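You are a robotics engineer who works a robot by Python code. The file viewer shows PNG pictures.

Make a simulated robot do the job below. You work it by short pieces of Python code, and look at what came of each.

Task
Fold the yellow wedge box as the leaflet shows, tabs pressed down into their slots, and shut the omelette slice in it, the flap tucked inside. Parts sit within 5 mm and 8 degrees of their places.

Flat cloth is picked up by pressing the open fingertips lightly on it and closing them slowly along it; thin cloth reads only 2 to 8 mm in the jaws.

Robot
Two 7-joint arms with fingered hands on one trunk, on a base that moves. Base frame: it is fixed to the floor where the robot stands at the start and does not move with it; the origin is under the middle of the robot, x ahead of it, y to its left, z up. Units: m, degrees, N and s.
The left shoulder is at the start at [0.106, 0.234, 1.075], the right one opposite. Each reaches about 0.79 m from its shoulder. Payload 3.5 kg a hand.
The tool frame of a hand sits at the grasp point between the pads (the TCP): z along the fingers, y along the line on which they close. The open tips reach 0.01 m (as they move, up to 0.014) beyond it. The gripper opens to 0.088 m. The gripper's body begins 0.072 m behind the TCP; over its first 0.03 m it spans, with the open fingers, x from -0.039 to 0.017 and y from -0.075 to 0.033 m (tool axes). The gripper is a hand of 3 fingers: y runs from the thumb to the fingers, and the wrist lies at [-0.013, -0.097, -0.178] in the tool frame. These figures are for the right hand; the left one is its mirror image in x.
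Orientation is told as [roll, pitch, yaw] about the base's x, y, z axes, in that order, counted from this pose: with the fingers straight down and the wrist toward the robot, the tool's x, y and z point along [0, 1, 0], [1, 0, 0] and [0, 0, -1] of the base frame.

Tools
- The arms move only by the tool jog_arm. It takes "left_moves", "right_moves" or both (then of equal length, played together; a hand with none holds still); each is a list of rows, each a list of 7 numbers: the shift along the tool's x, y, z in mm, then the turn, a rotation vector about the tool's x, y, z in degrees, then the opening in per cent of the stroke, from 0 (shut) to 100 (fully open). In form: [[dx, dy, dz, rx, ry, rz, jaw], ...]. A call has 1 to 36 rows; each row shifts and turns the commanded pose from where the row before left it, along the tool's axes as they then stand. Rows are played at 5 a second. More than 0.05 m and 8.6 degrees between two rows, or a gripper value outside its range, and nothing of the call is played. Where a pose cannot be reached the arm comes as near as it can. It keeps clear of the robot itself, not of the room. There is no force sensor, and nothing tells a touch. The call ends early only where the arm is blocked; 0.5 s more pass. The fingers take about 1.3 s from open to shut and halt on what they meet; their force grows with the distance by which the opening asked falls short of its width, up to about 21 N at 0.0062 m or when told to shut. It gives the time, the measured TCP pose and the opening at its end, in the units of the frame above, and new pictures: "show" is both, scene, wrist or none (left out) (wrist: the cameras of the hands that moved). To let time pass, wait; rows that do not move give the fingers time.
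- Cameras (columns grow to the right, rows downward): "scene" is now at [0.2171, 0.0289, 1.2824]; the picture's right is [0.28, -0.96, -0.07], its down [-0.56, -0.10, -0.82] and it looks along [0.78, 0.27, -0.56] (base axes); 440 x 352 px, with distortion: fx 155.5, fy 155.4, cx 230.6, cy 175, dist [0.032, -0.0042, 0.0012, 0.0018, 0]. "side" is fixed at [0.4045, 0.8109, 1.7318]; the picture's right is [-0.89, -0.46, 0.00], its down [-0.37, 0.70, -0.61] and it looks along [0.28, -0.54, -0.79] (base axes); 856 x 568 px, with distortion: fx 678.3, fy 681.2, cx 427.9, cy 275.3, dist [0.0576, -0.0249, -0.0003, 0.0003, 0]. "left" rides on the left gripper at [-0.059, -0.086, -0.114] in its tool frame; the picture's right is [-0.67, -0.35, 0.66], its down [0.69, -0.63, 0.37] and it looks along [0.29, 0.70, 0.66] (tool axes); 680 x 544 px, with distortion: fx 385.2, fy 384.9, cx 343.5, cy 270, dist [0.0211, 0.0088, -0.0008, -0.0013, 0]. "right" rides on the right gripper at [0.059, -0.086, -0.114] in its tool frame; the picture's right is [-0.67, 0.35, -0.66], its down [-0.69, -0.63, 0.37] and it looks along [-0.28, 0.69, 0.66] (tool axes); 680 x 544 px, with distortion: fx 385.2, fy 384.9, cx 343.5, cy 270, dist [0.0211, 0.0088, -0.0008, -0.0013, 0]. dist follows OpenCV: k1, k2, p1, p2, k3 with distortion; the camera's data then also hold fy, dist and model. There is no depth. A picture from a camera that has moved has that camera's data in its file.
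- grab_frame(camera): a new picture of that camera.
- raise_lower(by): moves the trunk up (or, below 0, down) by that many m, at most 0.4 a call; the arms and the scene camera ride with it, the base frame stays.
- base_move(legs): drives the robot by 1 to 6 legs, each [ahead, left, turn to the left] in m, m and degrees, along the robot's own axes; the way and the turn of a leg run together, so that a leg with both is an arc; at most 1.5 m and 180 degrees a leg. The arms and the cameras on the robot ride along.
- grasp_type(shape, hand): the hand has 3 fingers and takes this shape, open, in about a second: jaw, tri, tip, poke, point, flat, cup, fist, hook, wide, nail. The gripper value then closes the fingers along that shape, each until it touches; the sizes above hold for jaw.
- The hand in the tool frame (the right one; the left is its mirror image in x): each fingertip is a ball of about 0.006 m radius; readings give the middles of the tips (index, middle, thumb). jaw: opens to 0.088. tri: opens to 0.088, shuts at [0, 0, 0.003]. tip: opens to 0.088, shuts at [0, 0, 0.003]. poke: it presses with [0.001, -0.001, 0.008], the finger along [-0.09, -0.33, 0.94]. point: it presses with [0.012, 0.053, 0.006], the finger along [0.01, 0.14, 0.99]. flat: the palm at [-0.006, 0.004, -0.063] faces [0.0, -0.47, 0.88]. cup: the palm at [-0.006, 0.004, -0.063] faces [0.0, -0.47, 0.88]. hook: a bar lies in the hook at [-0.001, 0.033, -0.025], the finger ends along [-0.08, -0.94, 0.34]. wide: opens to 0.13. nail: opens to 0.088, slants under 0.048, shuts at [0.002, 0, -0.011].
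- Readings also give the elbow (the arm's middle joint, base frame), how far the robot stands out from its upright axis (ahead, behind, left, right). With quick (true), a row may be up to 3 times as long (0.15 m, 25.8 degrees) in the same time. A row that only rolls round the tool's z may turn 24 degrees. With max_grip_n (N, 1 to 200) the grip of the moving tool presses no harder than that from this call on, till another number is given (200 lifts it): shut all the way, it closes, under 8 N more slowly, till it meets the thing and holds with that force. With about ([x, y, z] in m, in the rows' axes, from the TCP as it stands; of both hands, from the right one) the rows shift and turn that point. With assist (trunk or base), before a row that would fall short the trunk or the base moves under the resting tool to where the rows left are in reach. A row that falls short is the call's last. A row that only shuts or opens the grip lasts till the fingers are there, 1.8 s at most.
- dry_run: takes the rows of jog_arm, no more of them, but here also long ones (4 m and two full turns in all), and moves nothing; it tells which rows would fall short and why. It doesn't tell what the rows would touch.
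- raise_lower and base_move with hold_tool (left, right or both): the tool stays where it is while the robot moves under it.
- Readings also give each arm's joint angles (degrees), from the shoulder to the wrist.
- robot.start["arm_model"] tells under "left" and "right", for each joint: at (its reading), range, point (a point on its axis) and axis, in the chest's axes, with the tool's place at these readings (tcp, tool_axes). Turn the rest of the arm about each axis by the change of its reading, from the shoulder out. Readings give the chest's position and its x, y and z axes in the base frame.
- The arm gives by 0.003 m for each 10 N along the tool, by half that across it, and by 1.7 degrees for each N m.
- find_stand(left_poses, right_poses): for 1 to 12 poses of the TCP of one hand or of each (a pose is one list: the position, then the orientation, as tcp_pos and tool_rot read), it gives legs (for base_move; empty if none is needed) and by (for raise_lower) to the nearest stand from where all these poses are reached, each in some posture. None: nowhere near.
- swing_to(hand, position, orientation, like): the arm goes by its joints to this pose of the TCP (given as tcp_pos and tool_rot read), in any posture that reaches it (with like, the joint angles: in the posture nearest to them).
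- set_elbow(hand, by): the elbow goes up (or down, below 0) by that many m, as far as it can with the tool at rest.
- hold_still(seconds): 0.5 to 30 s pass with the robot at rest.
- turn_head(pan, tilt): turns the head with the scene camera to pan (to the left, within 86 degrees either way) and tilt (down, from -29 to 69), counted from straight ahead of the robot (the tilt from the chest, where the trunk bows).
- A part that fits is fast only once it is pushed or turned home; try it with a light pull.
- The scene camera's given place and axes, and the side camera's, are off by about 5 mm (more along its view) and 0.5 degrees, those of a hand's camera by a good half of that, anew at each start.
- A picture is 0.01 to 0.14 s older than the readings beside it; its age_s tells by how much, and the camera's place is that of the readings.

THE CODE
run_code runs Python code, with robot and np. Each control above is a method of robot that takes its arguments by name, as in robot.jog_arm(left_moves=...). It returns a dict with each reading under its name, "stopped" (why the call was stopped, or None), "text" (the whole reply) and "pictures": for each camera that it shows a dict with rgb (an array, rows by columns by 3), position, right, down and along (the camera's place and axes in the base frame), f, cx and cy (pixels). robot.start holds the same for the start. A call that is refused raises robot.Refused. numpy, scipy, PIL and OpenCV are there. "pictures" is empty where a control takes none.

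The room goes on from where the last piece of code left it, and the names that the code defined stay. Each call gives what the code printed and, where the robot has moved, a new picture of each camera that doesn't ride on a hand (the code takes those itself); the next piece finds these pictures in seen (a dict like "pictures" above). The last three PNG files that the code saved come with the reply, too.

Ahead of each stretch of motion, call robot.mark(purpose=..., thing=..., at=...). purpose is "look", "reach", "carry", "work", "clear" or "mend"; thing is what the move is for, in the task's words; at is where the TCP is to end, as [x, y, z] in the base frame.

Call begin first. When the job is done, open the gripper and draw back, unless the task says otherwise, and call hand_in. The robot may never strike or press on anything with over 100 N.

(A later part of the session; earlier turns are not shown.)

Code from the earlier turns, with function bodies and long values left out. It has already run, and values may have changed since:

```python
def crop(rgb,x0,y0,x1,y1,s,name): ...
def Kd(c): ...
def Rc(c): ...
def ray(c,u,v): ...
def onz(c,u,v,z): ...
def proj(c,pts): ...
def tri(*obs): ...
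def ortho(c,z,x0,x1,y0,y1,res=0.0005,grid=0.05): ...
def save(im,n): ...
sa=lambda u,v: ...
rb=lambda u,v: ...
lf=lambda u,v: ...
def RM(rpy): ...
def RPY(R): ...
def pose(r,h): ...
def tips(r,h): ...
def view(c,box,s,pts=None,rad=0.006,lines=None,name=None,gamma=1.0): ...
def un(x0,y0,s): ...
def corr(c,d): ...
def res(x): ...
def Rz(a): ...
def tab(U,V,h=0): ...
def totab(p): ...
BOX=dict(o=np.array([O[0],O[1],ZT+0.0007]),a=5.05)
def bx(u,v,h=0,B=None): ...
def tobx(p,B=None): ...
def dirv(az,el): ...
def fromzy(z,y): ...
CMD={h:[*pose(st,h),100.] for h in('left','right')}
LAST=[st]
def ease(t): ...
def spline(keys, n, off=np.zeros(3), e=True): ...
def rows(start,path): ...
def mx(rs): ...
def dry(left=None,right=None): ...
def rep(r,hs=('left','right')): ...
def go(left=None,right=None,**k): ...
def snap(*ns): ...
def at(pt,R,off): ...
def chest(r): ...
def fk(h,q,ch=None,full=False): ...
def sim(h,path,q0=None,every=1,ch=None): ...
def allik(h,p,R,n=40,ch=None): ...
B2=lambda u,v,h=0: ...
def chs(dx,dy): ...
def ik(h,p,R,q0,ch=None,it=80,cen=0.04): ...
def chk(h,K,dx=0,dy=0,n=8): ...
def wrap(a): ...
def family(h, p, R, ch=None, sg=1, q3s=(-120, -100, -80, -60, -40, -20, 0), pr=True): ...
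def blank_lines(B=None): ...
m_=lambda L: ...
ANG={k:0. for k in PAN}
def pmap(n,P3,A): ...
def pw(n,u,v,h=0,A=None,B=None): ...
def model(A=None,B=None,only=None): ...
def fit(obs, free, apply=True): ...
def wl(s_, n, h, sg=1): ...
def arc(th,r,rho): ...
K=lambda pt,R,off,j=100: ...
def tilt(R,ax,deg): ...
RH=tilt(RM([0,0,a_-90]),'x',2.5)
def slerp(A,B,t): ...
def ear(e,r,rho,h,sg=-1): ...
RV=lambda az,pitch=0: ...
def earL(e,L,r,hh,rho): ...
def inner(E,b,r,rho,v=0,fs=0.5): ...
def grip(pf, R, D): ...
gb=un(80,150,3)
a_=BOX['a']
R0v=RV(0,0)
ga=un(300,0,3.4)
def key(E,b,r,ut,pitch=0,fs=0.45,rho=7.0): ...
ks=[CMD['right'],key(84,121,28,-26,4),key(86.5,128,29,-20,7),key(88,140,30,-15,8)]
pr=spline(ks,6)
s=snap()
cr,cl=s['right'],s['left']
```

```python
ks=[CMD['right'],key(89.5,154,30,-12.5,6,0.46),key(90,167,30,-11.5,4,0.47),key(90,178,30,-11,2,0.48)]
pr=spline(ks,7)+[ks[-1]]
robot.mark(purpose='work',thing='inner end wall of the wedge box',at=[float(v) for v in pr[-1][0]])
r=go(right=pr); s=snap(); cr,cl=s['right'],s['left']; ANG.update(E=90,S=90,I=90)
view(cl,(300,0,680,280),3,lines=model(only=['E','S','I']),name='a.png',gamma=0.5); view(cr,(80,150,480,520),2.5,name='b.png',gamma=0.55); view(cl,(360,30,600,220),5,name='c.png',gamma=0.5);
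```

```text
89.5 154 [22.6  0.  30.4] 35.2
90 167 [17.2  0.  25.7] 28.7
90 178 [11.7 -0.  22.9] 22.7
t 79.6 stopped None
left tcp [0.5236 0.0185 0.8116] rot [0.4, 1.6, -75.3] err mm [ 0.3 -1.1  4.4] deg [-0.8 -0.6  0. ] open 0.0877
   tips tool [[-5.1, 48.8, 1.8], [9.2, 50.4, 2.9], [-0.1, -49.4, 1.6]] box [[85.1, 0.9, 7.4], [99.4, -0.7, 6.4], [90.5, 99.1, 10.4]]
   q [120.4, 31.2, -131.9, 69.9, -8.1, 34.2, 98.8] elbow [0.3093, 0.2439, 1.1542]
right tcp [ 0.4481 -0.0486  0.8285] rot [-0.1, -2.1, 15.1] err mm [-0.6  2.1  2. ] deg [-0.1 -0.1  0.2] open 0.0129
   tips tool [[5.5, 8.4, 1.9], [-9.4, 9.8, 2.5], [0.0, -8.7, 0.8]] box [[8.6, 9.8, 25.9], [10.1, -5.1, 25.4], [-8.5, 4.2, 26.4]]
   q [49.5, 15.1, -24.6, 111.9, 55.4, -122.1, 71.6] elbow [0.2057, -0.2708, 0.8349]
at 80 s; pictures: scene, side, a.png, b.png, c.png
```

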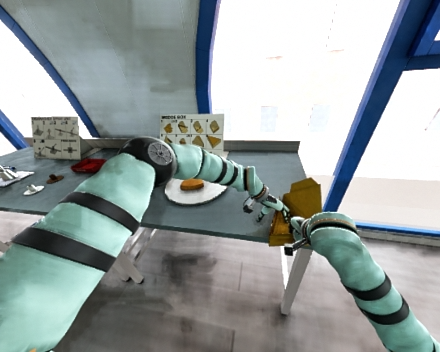

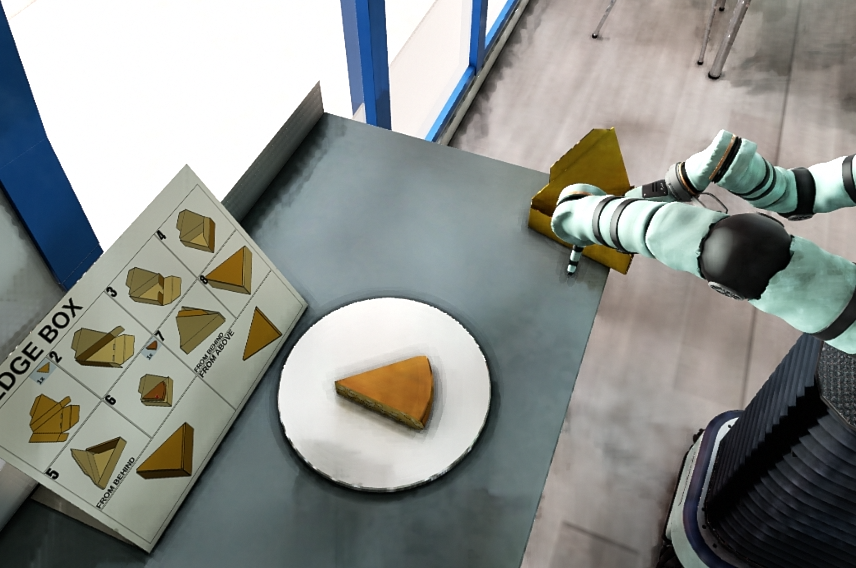

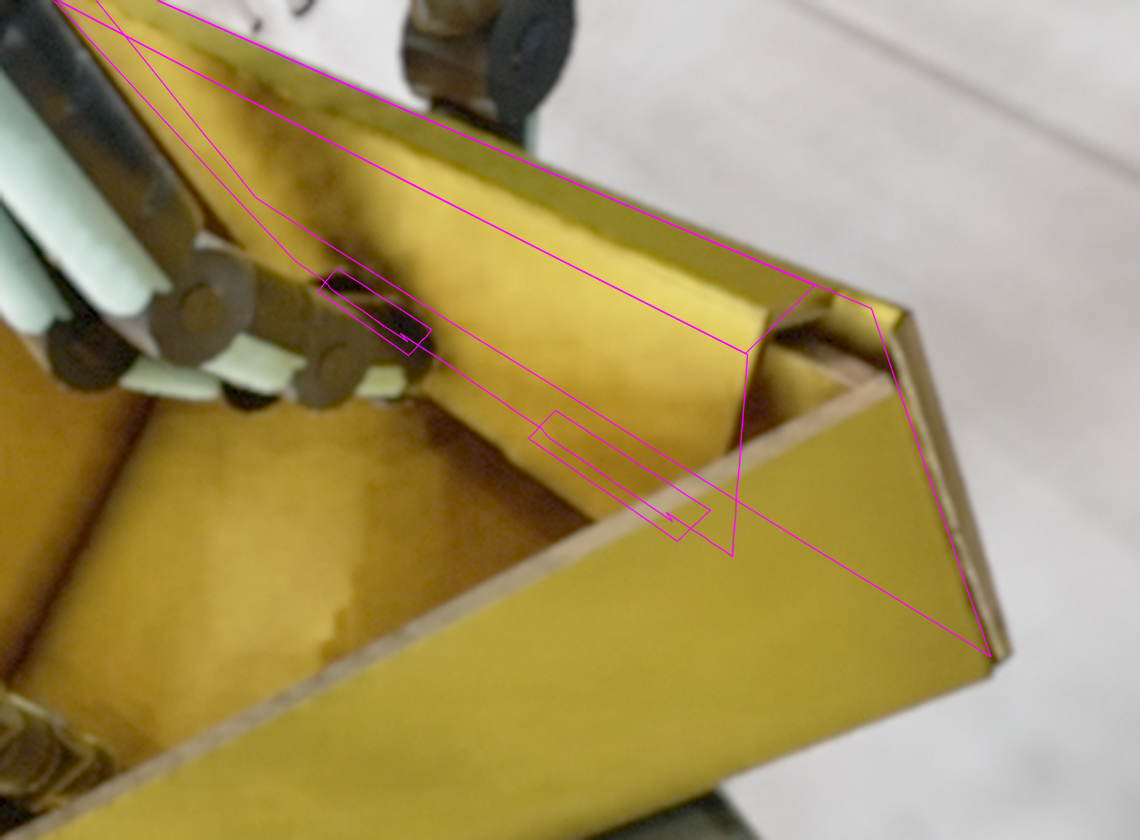

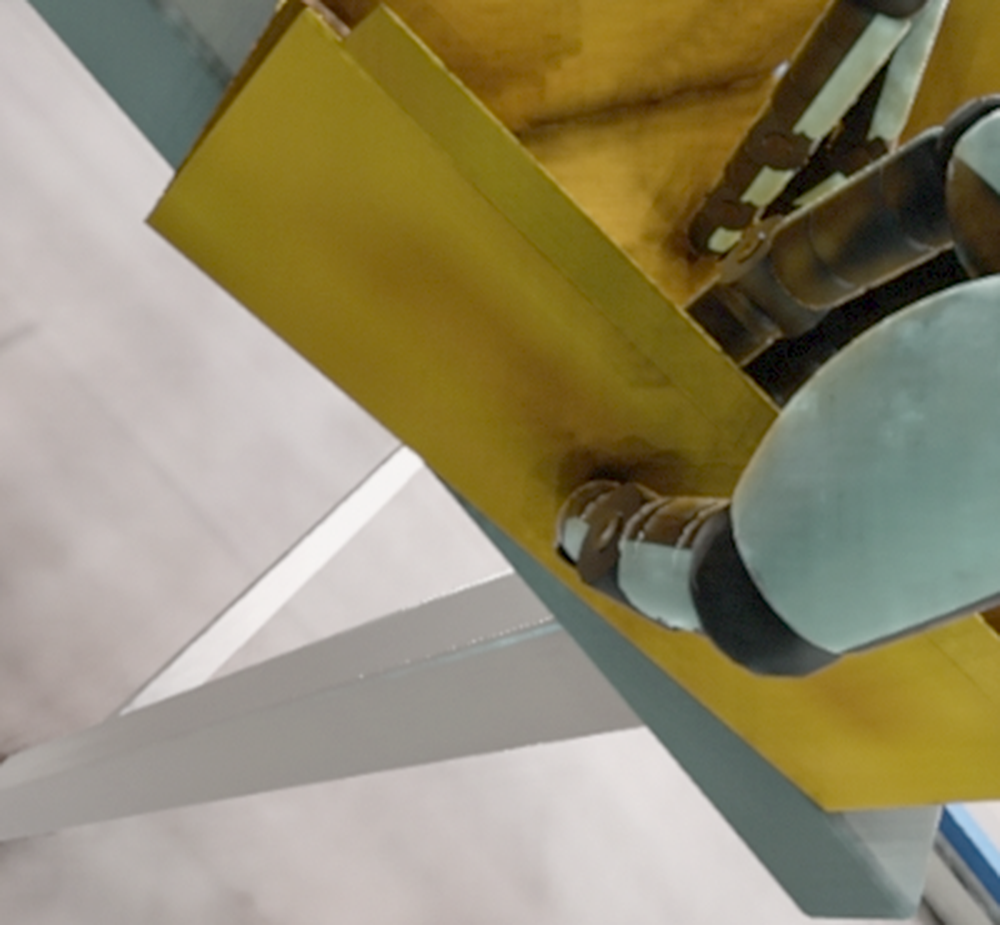

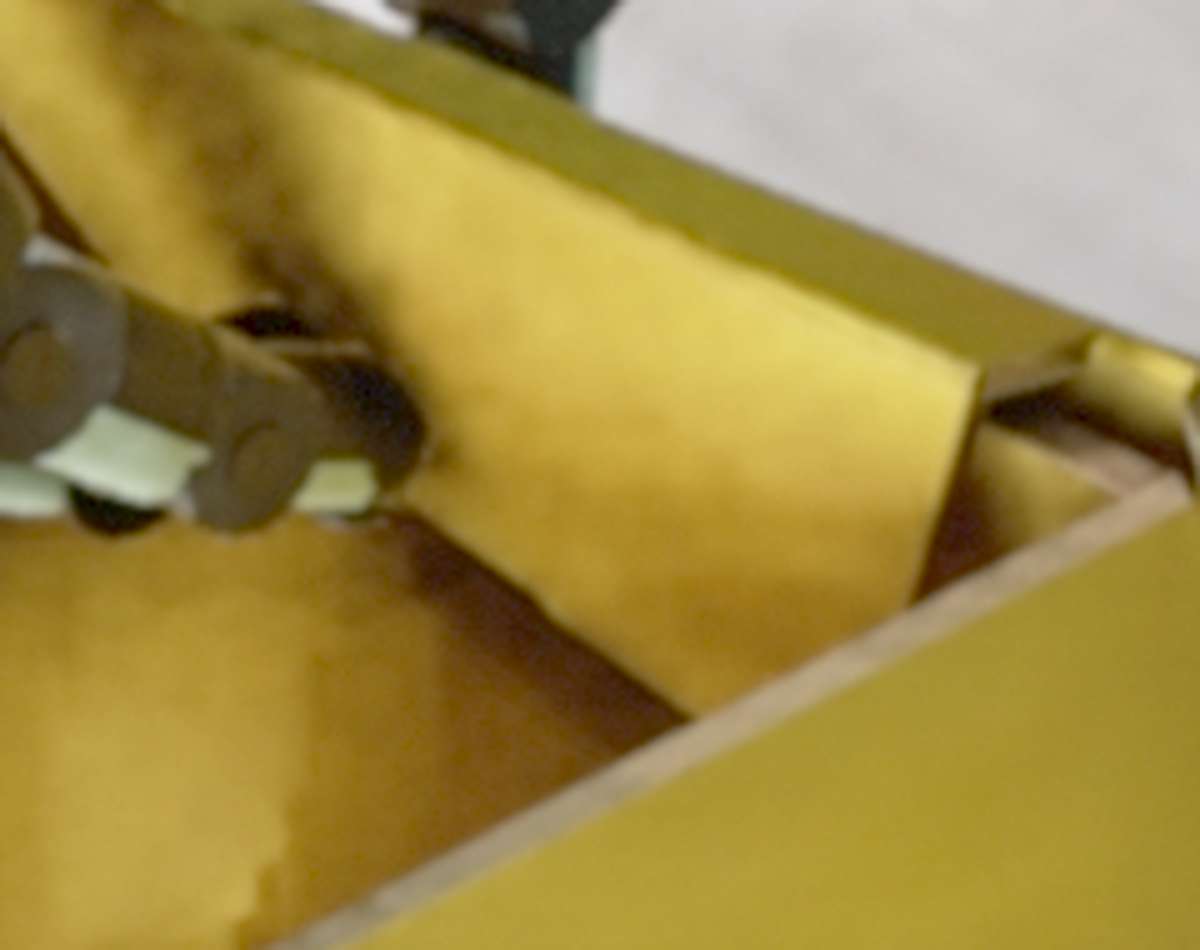

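```python
ga=un(300,0,3); gc=un(360,30,5); gb2=un(80,150,2.5)
for nm,a,b in(('strip2 L',gc(980,370),gb2(383,5)),('strip1 L',gc(1095,337),gb2(343,39)),('outer bottom L',ga(1012,652),gb2(148,221))):
    p,e=tri((cl,*a),(cr,*b)); print(nm,tobx(p).round(1),e)
for h in (0,2,4,6): print(h,'edge',tobx(onz(cl,*gc(420,510),0.801+h/1000)).round(1),tobx(onz(cl,*gc(520,585),0.801+h/1000)).round(1),'tab',tobx(onz(cl,*gc(550,615),0.801+h/1000)).round(1),tobx(onz(cl,*gc(690,720),0.801+h/1000)).round(1))
print('side edge',[tobx(onz(cl,*gc(915,595),0.801+h/1000)).round(1) for h in(35,40,45)])
```

```text
strip2 L [ 1.6 75.2 54.9] [0.0005, 0.0005]
strip1 L [-3.  75.3 51.1] [0.0003, 0.0003]
outer bottom L [-3.9 79.8 -2.7] [0.0003, 0.0003]
0 edge [ 8.  -4.9  0. ] [ 8.2 10.8  0. ] tab [ 8.7 15.7  0. ] [ 8.9 34.   0. ]
2 edge [ 8.4 -2.7  2. ] [ 8.5 12.7  2. ] tab [ 9.1 17.6  2. ] [ 9.3 35.6  2. ]
4 edge [ 8.7 -0.5  4. ] [ 8.9 14.7  4. ] tab [ 9.4 19.5  4. ] [ 9.6 37.2  4. ]
6 edge [9.1 1.7 6. ] [ 9.3 16.7  6. ] tab [ 9.8 21.4  6. ] [10.  38.9  6. ]
side edge [array([ 4. , 66.7, 35. ]), array([ 5.5, 70.5, 40. ]), array([ 7. , 74.3, 45. ])]
at 80 s; pictures: none, as the robot has not moved
```

```python
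p0,R0_,j=CMD['right']; du=Rz(a_)@np.array([-0.0015,0,0])
robot.mark(purpose='work',thing='tabs of the wedge box',at=[float(v) for v in p0+du])
r=go(right=[(p0+du*0.5,R0_,4),(p0+du,R0_,0),(p0+du,R0_,0),(p0+du,R0_,0)])
s1=snap('left')
TS=np.array([0,-0.009,0.002]); pt=p0+du+R0_@TS
Rn=RV(0,-7)
pr=spline([CMD['right'],K(pt-[0,0,0.002],Rn,TS,0)],4,TS)
r=go(right=pr); s=snap(); cr,cl=s['right'],s['left']
view(s1['left'],(360,30,600,220),4,name='a.png',gamma=0.5); view(cl,(360,30,600,220),4,name='b.png',gamma=0.5); view(cl,(300,0,680,280),3,lines=model(only=['E','S','I']),name='c.png',gamma=0.5);
```

```text
t 80.7 stopped None
left tcp [0.5235 0.0187 0.8116] rot [0.4, 1.6, -75.3] err mm [ 0.2 -0.9  4.4] deg [-0.8 -0.6  0. ] open 0.0881
   tips tool [[-5.1, 48.8, 1.8], [9.2, 50.4, 2.9], [-0.1, -49.4, 1.6]] box [[85.1, 1.1, 7.4], [99.4, -0.5, 6.4], [90.4, 99.3, 10.4]]
   q [120.3, 31.2, -131.8, 69.8, -8.1, 34.3, 98.8] elbow [0.3093, 0.2439, 1.1542]
right tcp [ 0.448  -0.0484  0.8273] rot [0.0, -2.1, 15.2] err mm [0.7 2.7 0.8] deg [ 0.  -0.1  0.3] open 0.0074
   tips tool [[1.3, 7.0, 1.5], [-8.8, 7.5, 1.2], [-1.8, -7.6, 0.6]] box [[7.2, 5.8, 25.1], [7.7, -4.3, 25.4], [-7.4, 2.6, 25.4]]
   q [49.4, 15.1, -24.7, 112.1, 55.4, -122.1, 71.6] elbow [0.2047, -0.2701, 0.832]
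t 82.0 stopped None
left tcp [0.5236 0.0181 0.8119] rot [0.6, 1.6, -75.3] err mm [ 0.3 -1.5  4.7] deg [-0.7 -0.8  0. ] open 0.0881
   tips tool [[-5.1, 48.8, 1.8], [9.0, 48.8, 3.7], [-0.1, -49.4, 1.6]] box [[85.0, 0.5, 7.7], [99.2, 0.5, 5.9], [90.4, 98.7, 10.7]]
   q [120.3, 31.2, -131.8, 69.9, -8.1, 34.2, 98.7] elbow [0.3093, 0.2439, 1.1542]
right tcp [ 0.4493 -0.0503  0.827 ] rot [0.0, 6.9, 14.7] err mm [1.8 0.8 3.9] deg [ 0.  -0.1 -0.2] open 0.0072
   tips tool [[7.8, 4.8, 2.0], [-8.4, 6.8, 2.0], [-0.4, -7.7, 0.4]] box [[5.4, 10.1, 23.4], [7.4, -6.1, 23.2], [-6.8, 1.9, 26.5]]
   q [53.3, 11.4, -21.0, 105.2, 65.8, -134.4, 76.3] elbow [0.2176, -0.2474, 0.8431]
at 82 s; pictures: scene, side, a.png, b.png, c.png
```

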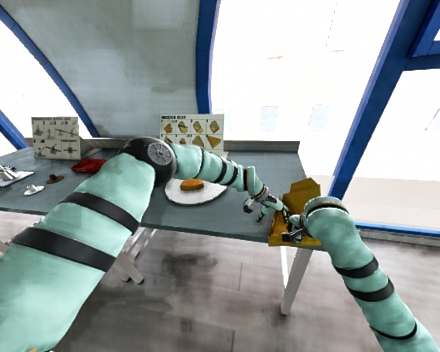

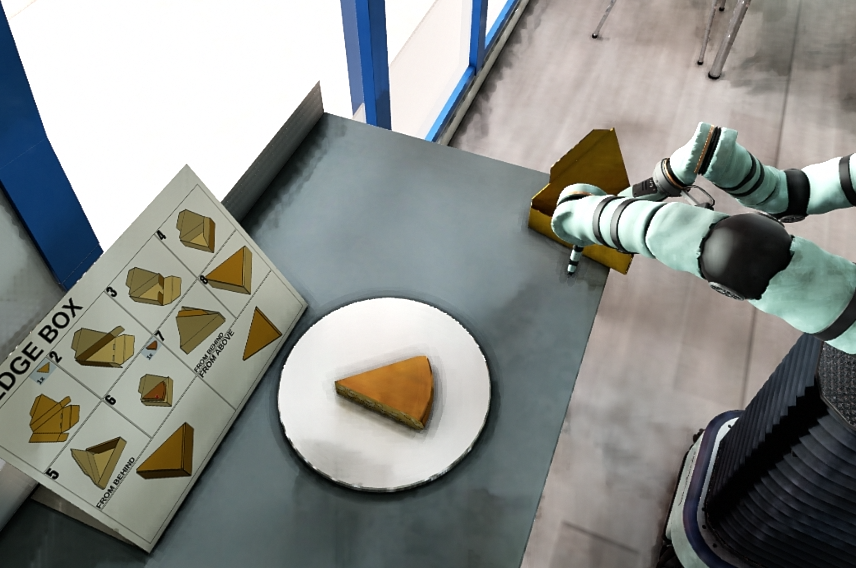

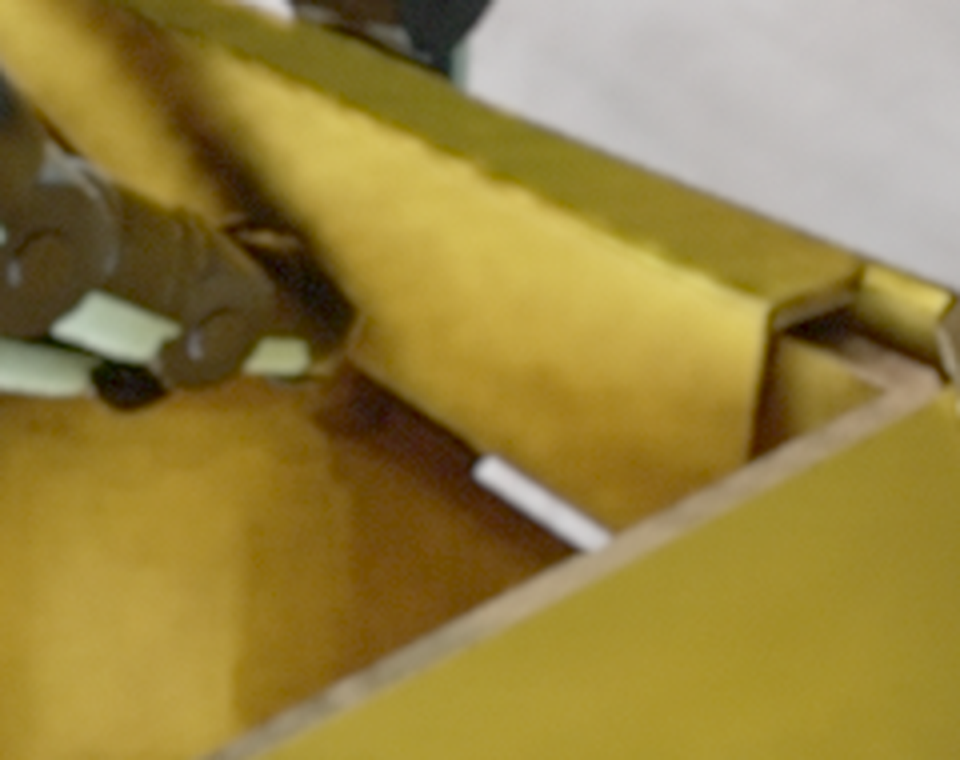

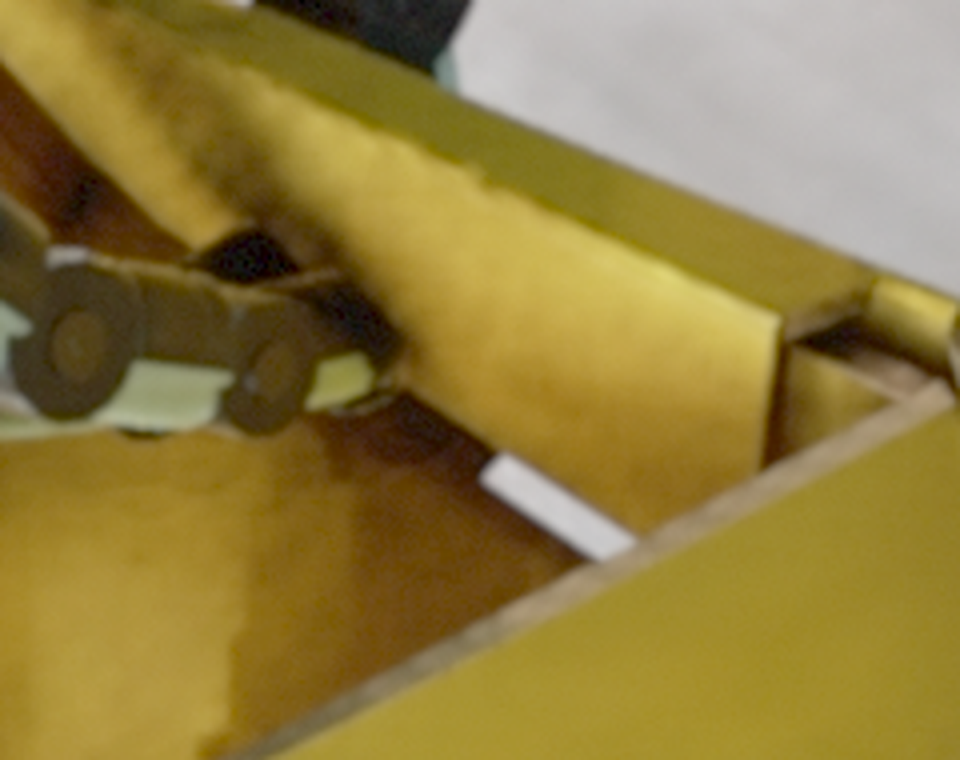

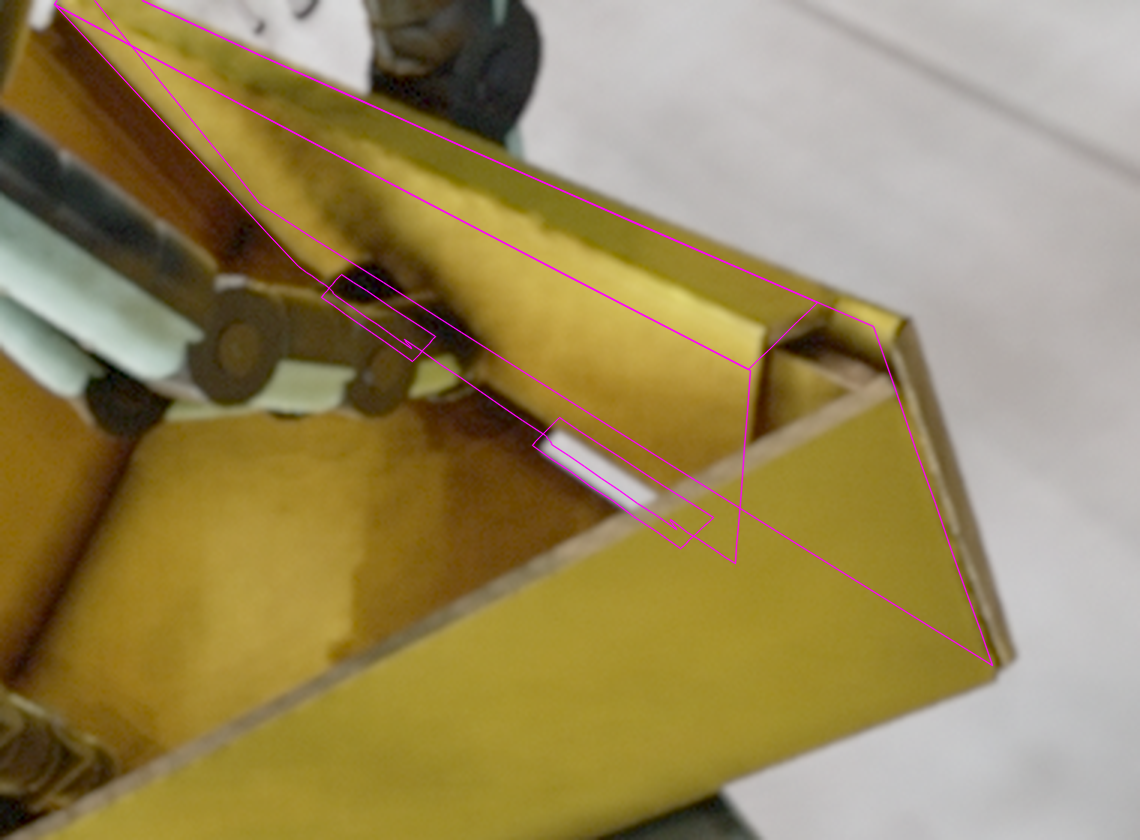

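```python
B3=dict(o=tab(40,130,0.5),a=22.0); B3['o'][2]=BOX['o'][2]
def carry(k,Ba,Bb):
    Q=Rz(Bb['a']-Ba['a']); return (Bb['o']+Q@(k[0]-Ba['o']),Q@k[1],k[2])
k0=CMD['right']; kup=(k0[0]+[0,0,0.0035],k0[1],0); kend=carry(kup,BOX,B3)
pr=[kup]*5+spline([kup,kend],9)+[(kend[0]-[0,0,0.0015],kend[1],0)]
IL=np.array([-0.0051,0.0488,0.0018]); RP=RM([0,0,22-90])
l0=CMD['left']
pl=[l0]+spline([l0,(l0[0]+[0,0.002,0.045],l0[1],100),K(bx(84,14,74),RH,IL),K(bx(12,52,76,B3),RP,IL),K(bx(2.5,56,68,B3),RP,IL)],14,IL)
for a,b in zip(pl,pr): print(tobx(a[0]+a[1]@IL).round(0),tobx(b[0]).round(0))
d=dry(left=pl,right=pr)
```

```text
[85.  2.  2.] [-1.  2. 26.]
[85.  2.  7.] [-1.  2. 26.]
[85.  2. 15.] [-1.  2. 26.]
[85.  3. 24.] [-1.  2. 26.]
[85.  3. 35.] [-1.  2. 26.]
[86.  4. 47.] [ 2.  3. 26.]
[85.  7. 62.] [ 8.  4. 26.]
[84. 13. 73.] [14.  5. 26.]
[82. 22. 75.] [22.  6. 26.]
[78. 36. 75.] [30.  8. 26.]
[72. 50. 76.] [38.  9. 26.]
[66. 60. 76.] [45. 11. 26.]
[59. 64. 76.] [50. 12. 26.]
[54. 65. 72.] [53. 12. 26.]
[50. 66. 68.] [53. 12. 24.]
{'left_moves': (15, (np.float64(15.8), np.float64(1.8))), 'right_moves': (15, (np.float64(8.1), np.float64(1.0)))}
every row is in reach
left fingertips at the last pose, as now bent (base frame): [[0.479, 0.025, 0.87], [0.492, 0.03, 0.868], [0.447, 0.118, 0.871]]
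right fingertips at the last pose, as now bent (base frame): [[0.499, -0.017, 0.822], [0.506, -0.031, 0.822], [0.49, -0.029, 0.825]]
at 82 s; pictures: scene, side
```

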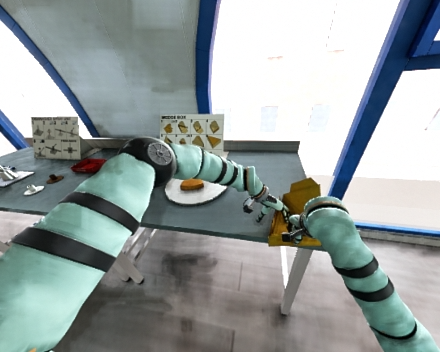

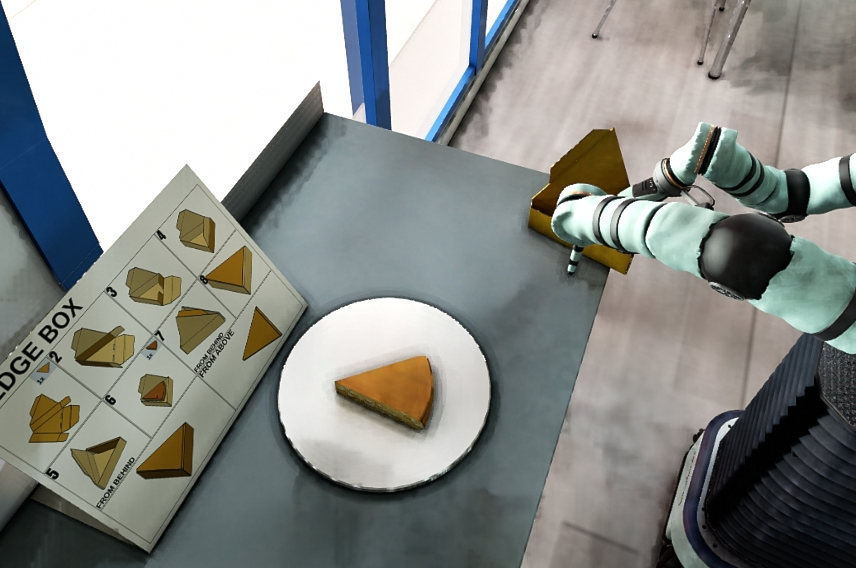

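```python
pr2=[kup]*2+pr
pl2=pl[:-2]+[pl[-3]]*0+spline([pl[-3],pl[-2],pl[-1]],4,IL)
robot.mark(purpose='carry',thing='yellow wedge box',at=[float(v) for v in pr2[-1][0]])
r=go(left=pl2,right=pr2); BOX.update(B3); s=snap(); cr,cl=s['right'],s['left']; ANG.update(E=90,S=70,I=110,L=89,R=89)
view(cl,(0,0,680,544),1.6,lines=model(only=['floor','L','E','S']),pts=tips(r,'left'),name='a.png',gamma=0.6); view(cr,(0,0,680,544),1.6,lines=model(only=['floor','L','E','S']),pts=tips(r,'left'),name='b.png',gamma=0.6);
```

```text
t 85.7 stopped None
left tcp [0.4658 0.0724 0.8717] rot [0.0, -0.1, -68.0] err mm [-1.   0.9  0.9] deg [-0.1 -0.  -0. ] open 0.0875
   tips tool [[-5.1, 48.8, 1.8], [9.4, 49.8, 3.1], [-0.1, -49.4, 1.6]] box [[49.4, 67.5, 69.0], [63.9, 68.3, 67.7], [42.2, 165.6, 69.0]]
   q [133.7, 47.6, -136.2, 97.8, -8.4, 20.4, 110.0] elbow [0.2665, 0.3087, 1.2363]
right tcp [ 0.498  -0.0263  0.8263] rot [-0.4, 7.2, 22.0] err mm [0.7 0.7 1.2] deg [-0.4  0.   0. ] open 0.0072
   tips tool [[7.5, 5.0, 2.7], [-8.7, 7.2, 2.4], [-0.4, -7.7, 0.4]] box [[57.8, 20.9, 21.9], [62.0, 5.1, 22.1], [46.5, 11.6, 25.9]]
   q [61.5, 11.9, -22.1, 90.1, 62.8, -119.2, 60.7] elbow [0.2481, -0.2341, 0.8736]
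at 86 s; pictures: scene, side, a.png, b.png
```

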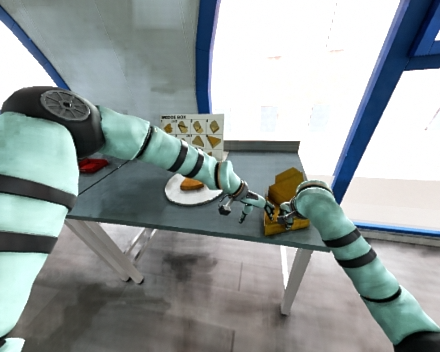

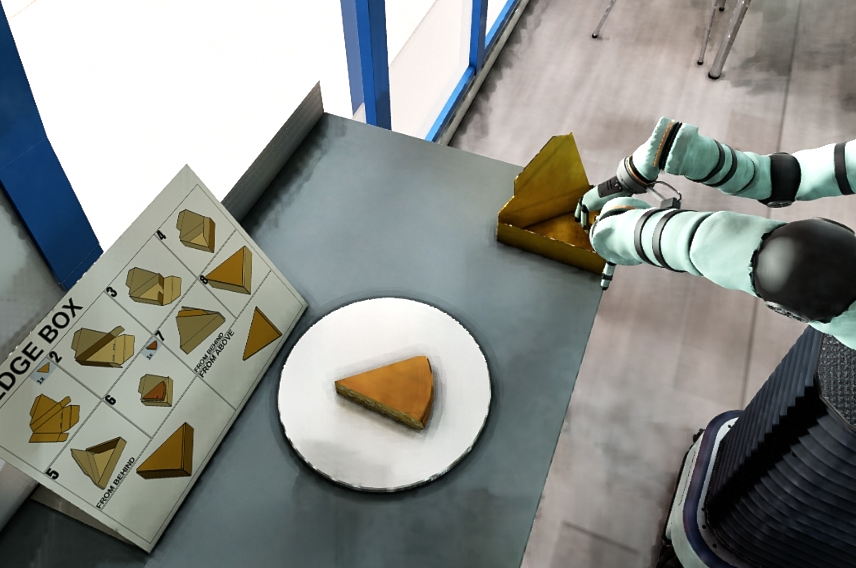

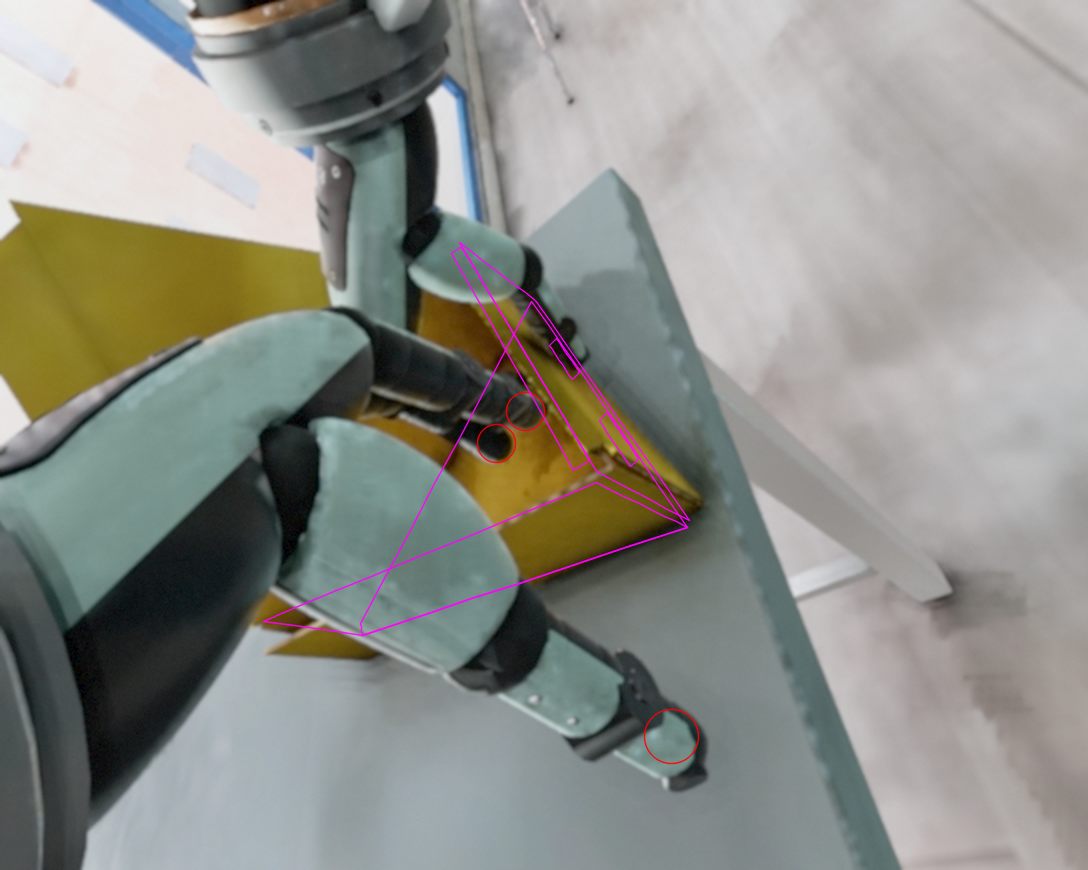

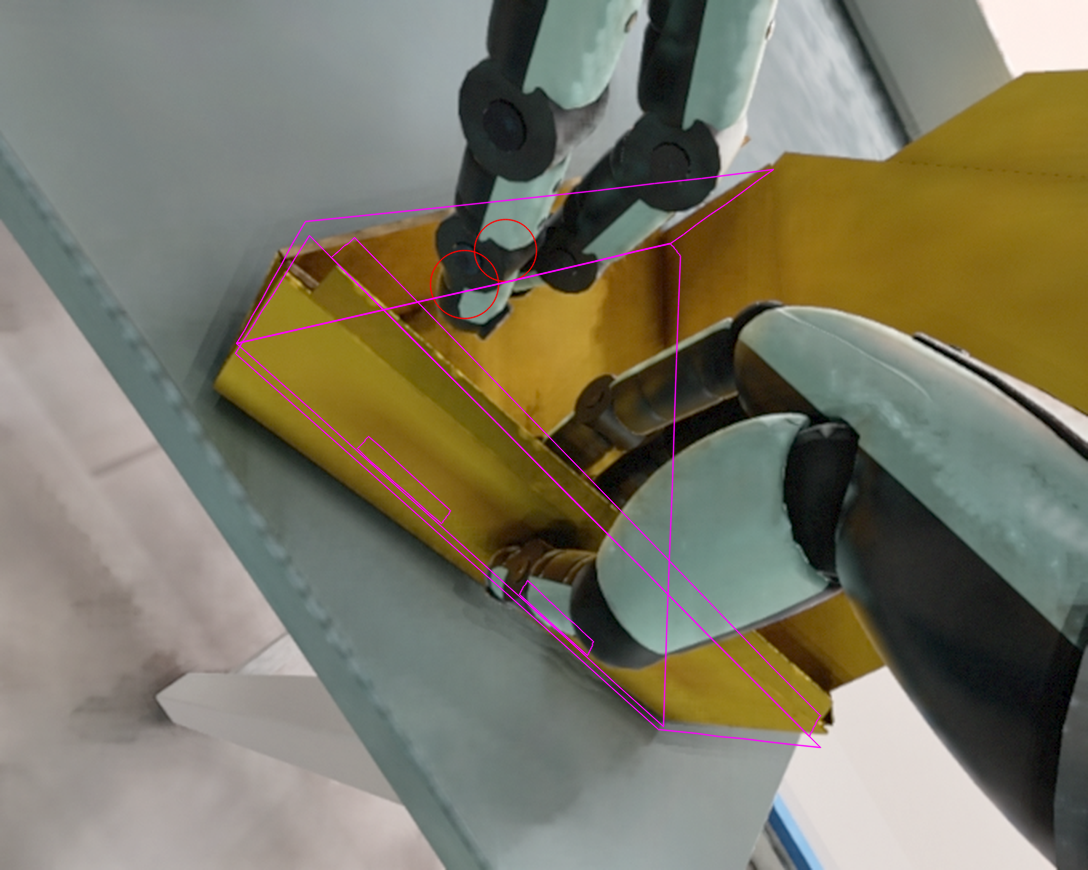

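```python
view(cl,(290,210,460,350),7,name='a.png',gamma=0.5); view(cr,(120,100,400,320),4.5,name='b.png',gamma=0.55);
```

```text
at 86 s; pictures: a.png, b.png
```

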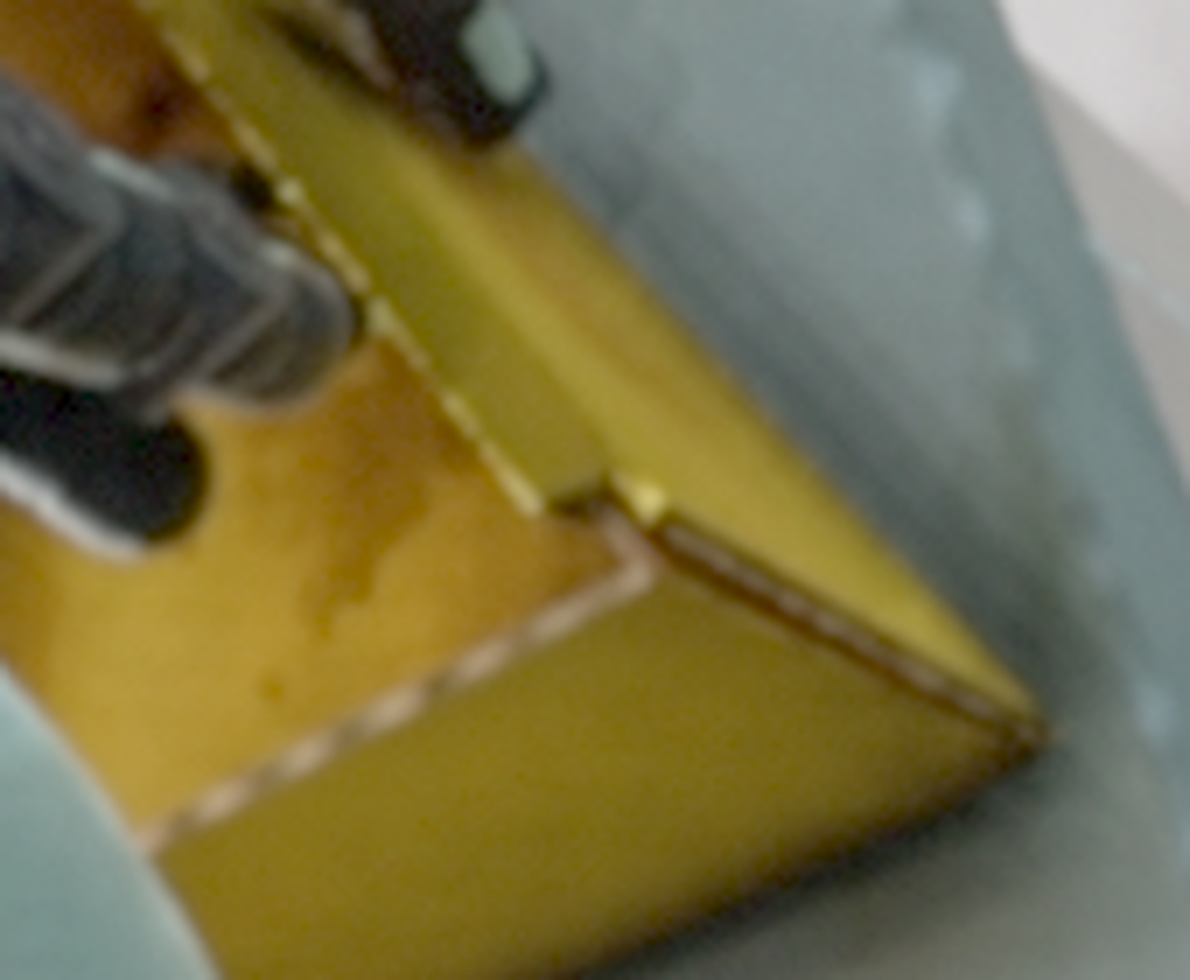

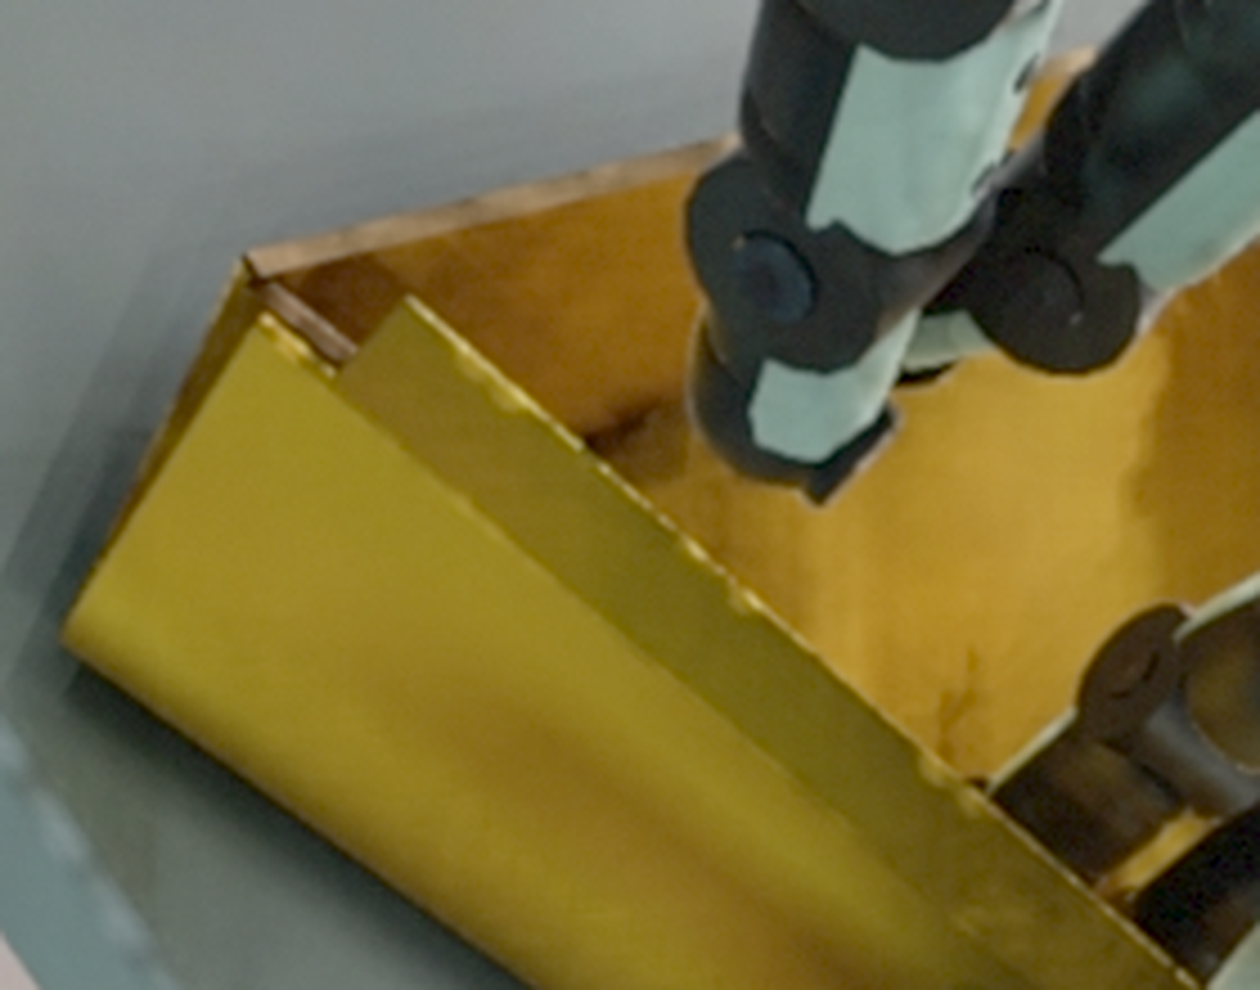

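```python
ga=un(290,210,7); gb=un(120,100,4.5); f16=un(0,0,1.6)
Q={}
for nm,a,b in(('c2',ga(535,515),gb(410,297)),('c1',ga(610,478),gb(336,378)),('outer top',ga(668,505),gb(262,317)),('bottom',ga(1045,735),gb(62,638)),('Lwall top',ga(652,582),gb(246,252)),('index',ga(285,335),gb(785,395))):
    p,e=tri((cl,*a),(cr,*b)); Q[nm]=p; print(nm,tobx(p).round(1),e)
pb=onz(cr,*f16(662,728),Q['bottom'][2]); print('R bottom',tobx(pb).round(1))
pc=onz(cr,*gb(1205,985),Q['c2'][2]); print('c2 mid',tobx(pc).round(1), 'tips',tobx(tips(LAST[-1],'left')).round(1))
print('angle',np.degrees(np.arctan2(*(Q['c2']-pc)[[1,0]]))-90,np.degrees(np.arctan2(*(Q['bottom']-pb)[[1,0]]))-90)
```

```text
c2 [-2.7 73.7 54.2] [0.0002, 0.0002]
c1 [-7.8 73.1 50.6] [0.0006, 0.0006]
outer top [-9.6 78.3 51. ] [0.0002, 0.0002]
bottom [-9.6 77.7 -2.7] [0.0009, 0.0009]
Lwall top [-5.9 81.8 50.2] [0.0003, 0.0003]
index [ 2.8 54.6 65.8] [0.0005, 0.0005]
R bottom [  0.5 -84.3  -2.7]
c2 mid [ 4.2  1.  54.2] tips [[  1.9  57.2  69. ]
 [ 16.4  56.2  67.7]
 [  6.9 155.4  69. ]]
angle 27.376639018344676 25.564111860375064
at 86 s; pictures: none, as the robot has not moved
```

```python
l0=CMD['left']; du=Rz(26.3)@np.array([-0.003,0,0]); k0=CMD['right']
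dz=lambda m:np.array([0,0,m/1000])
pl=[(l0[0]+du*f+dz(z_),l0[1],100) for f,z_ in((0.7,-2),(1,-5),(1,-8),(1,-11),(1,-14))]
pr=[(k0[0]+dz(z_),k0[1],0) for z_ in(0,0,-0.8,-1.6,-2.5)]
robot.mark(purpose='work',thing='tabs of the wedge box',at=[float(v) for v in pl[-1][0]])
r=go(left=pl,right=pr); s=snap(); cr,cl=s['right'],s['left']
view(cl,(290,210,470,360),6,name='a.png',gamma=0.5); view(cr,(120,100,400,320),4.5,name='b.png',gamma=0.55);
```

```text
t 87.2 stopped None
left tcp [0.4629 0.0716 0.8622] rot [0.2, -0.9, -68.1] err mm [-1.2  1.4  5.4] deg [-0.8 -0.5 -0.1] open 0.0875
   tips tool [[-6.0, 49.2, 2.3], [9.4, 49.8, 3.1], [-0.1, -49.4, 1.6]] box [[-2.1, 57.1, 59.7], [13.3, 56.5, 58.9], [4.0, 155.7, 58.8]]
   q [131.6, 47.9, -135.1, 98.2, -8.0, 18.3, 109.3] elbow [0.2699, 0.3125, 1.2249]
right tcp [ 0.4979 -0.0262  0.8259] rot [-0.3, 6.9, 22.1] err mm [0.6 0.8 3.3] deg [-0.2 -0.2  0.1] open 0.0071
   tips tool [[7.5, 5.0, 2.7], [-9.6, 7.1, 2.5], [-0.4, -7.7, 0.4]] box [[4.5, 10.0, 21.6], [6.6, -7.1, 21.6], [-7.9, 2.1, 25.4]]
   q [61.4, 12.0, -22.1, 89.9, 62.5, -118.6, 60.3] elbow [0.2481, -0.2341, 0.8736]
at 87 s; pictures: scene, side, a.png, b.png
```

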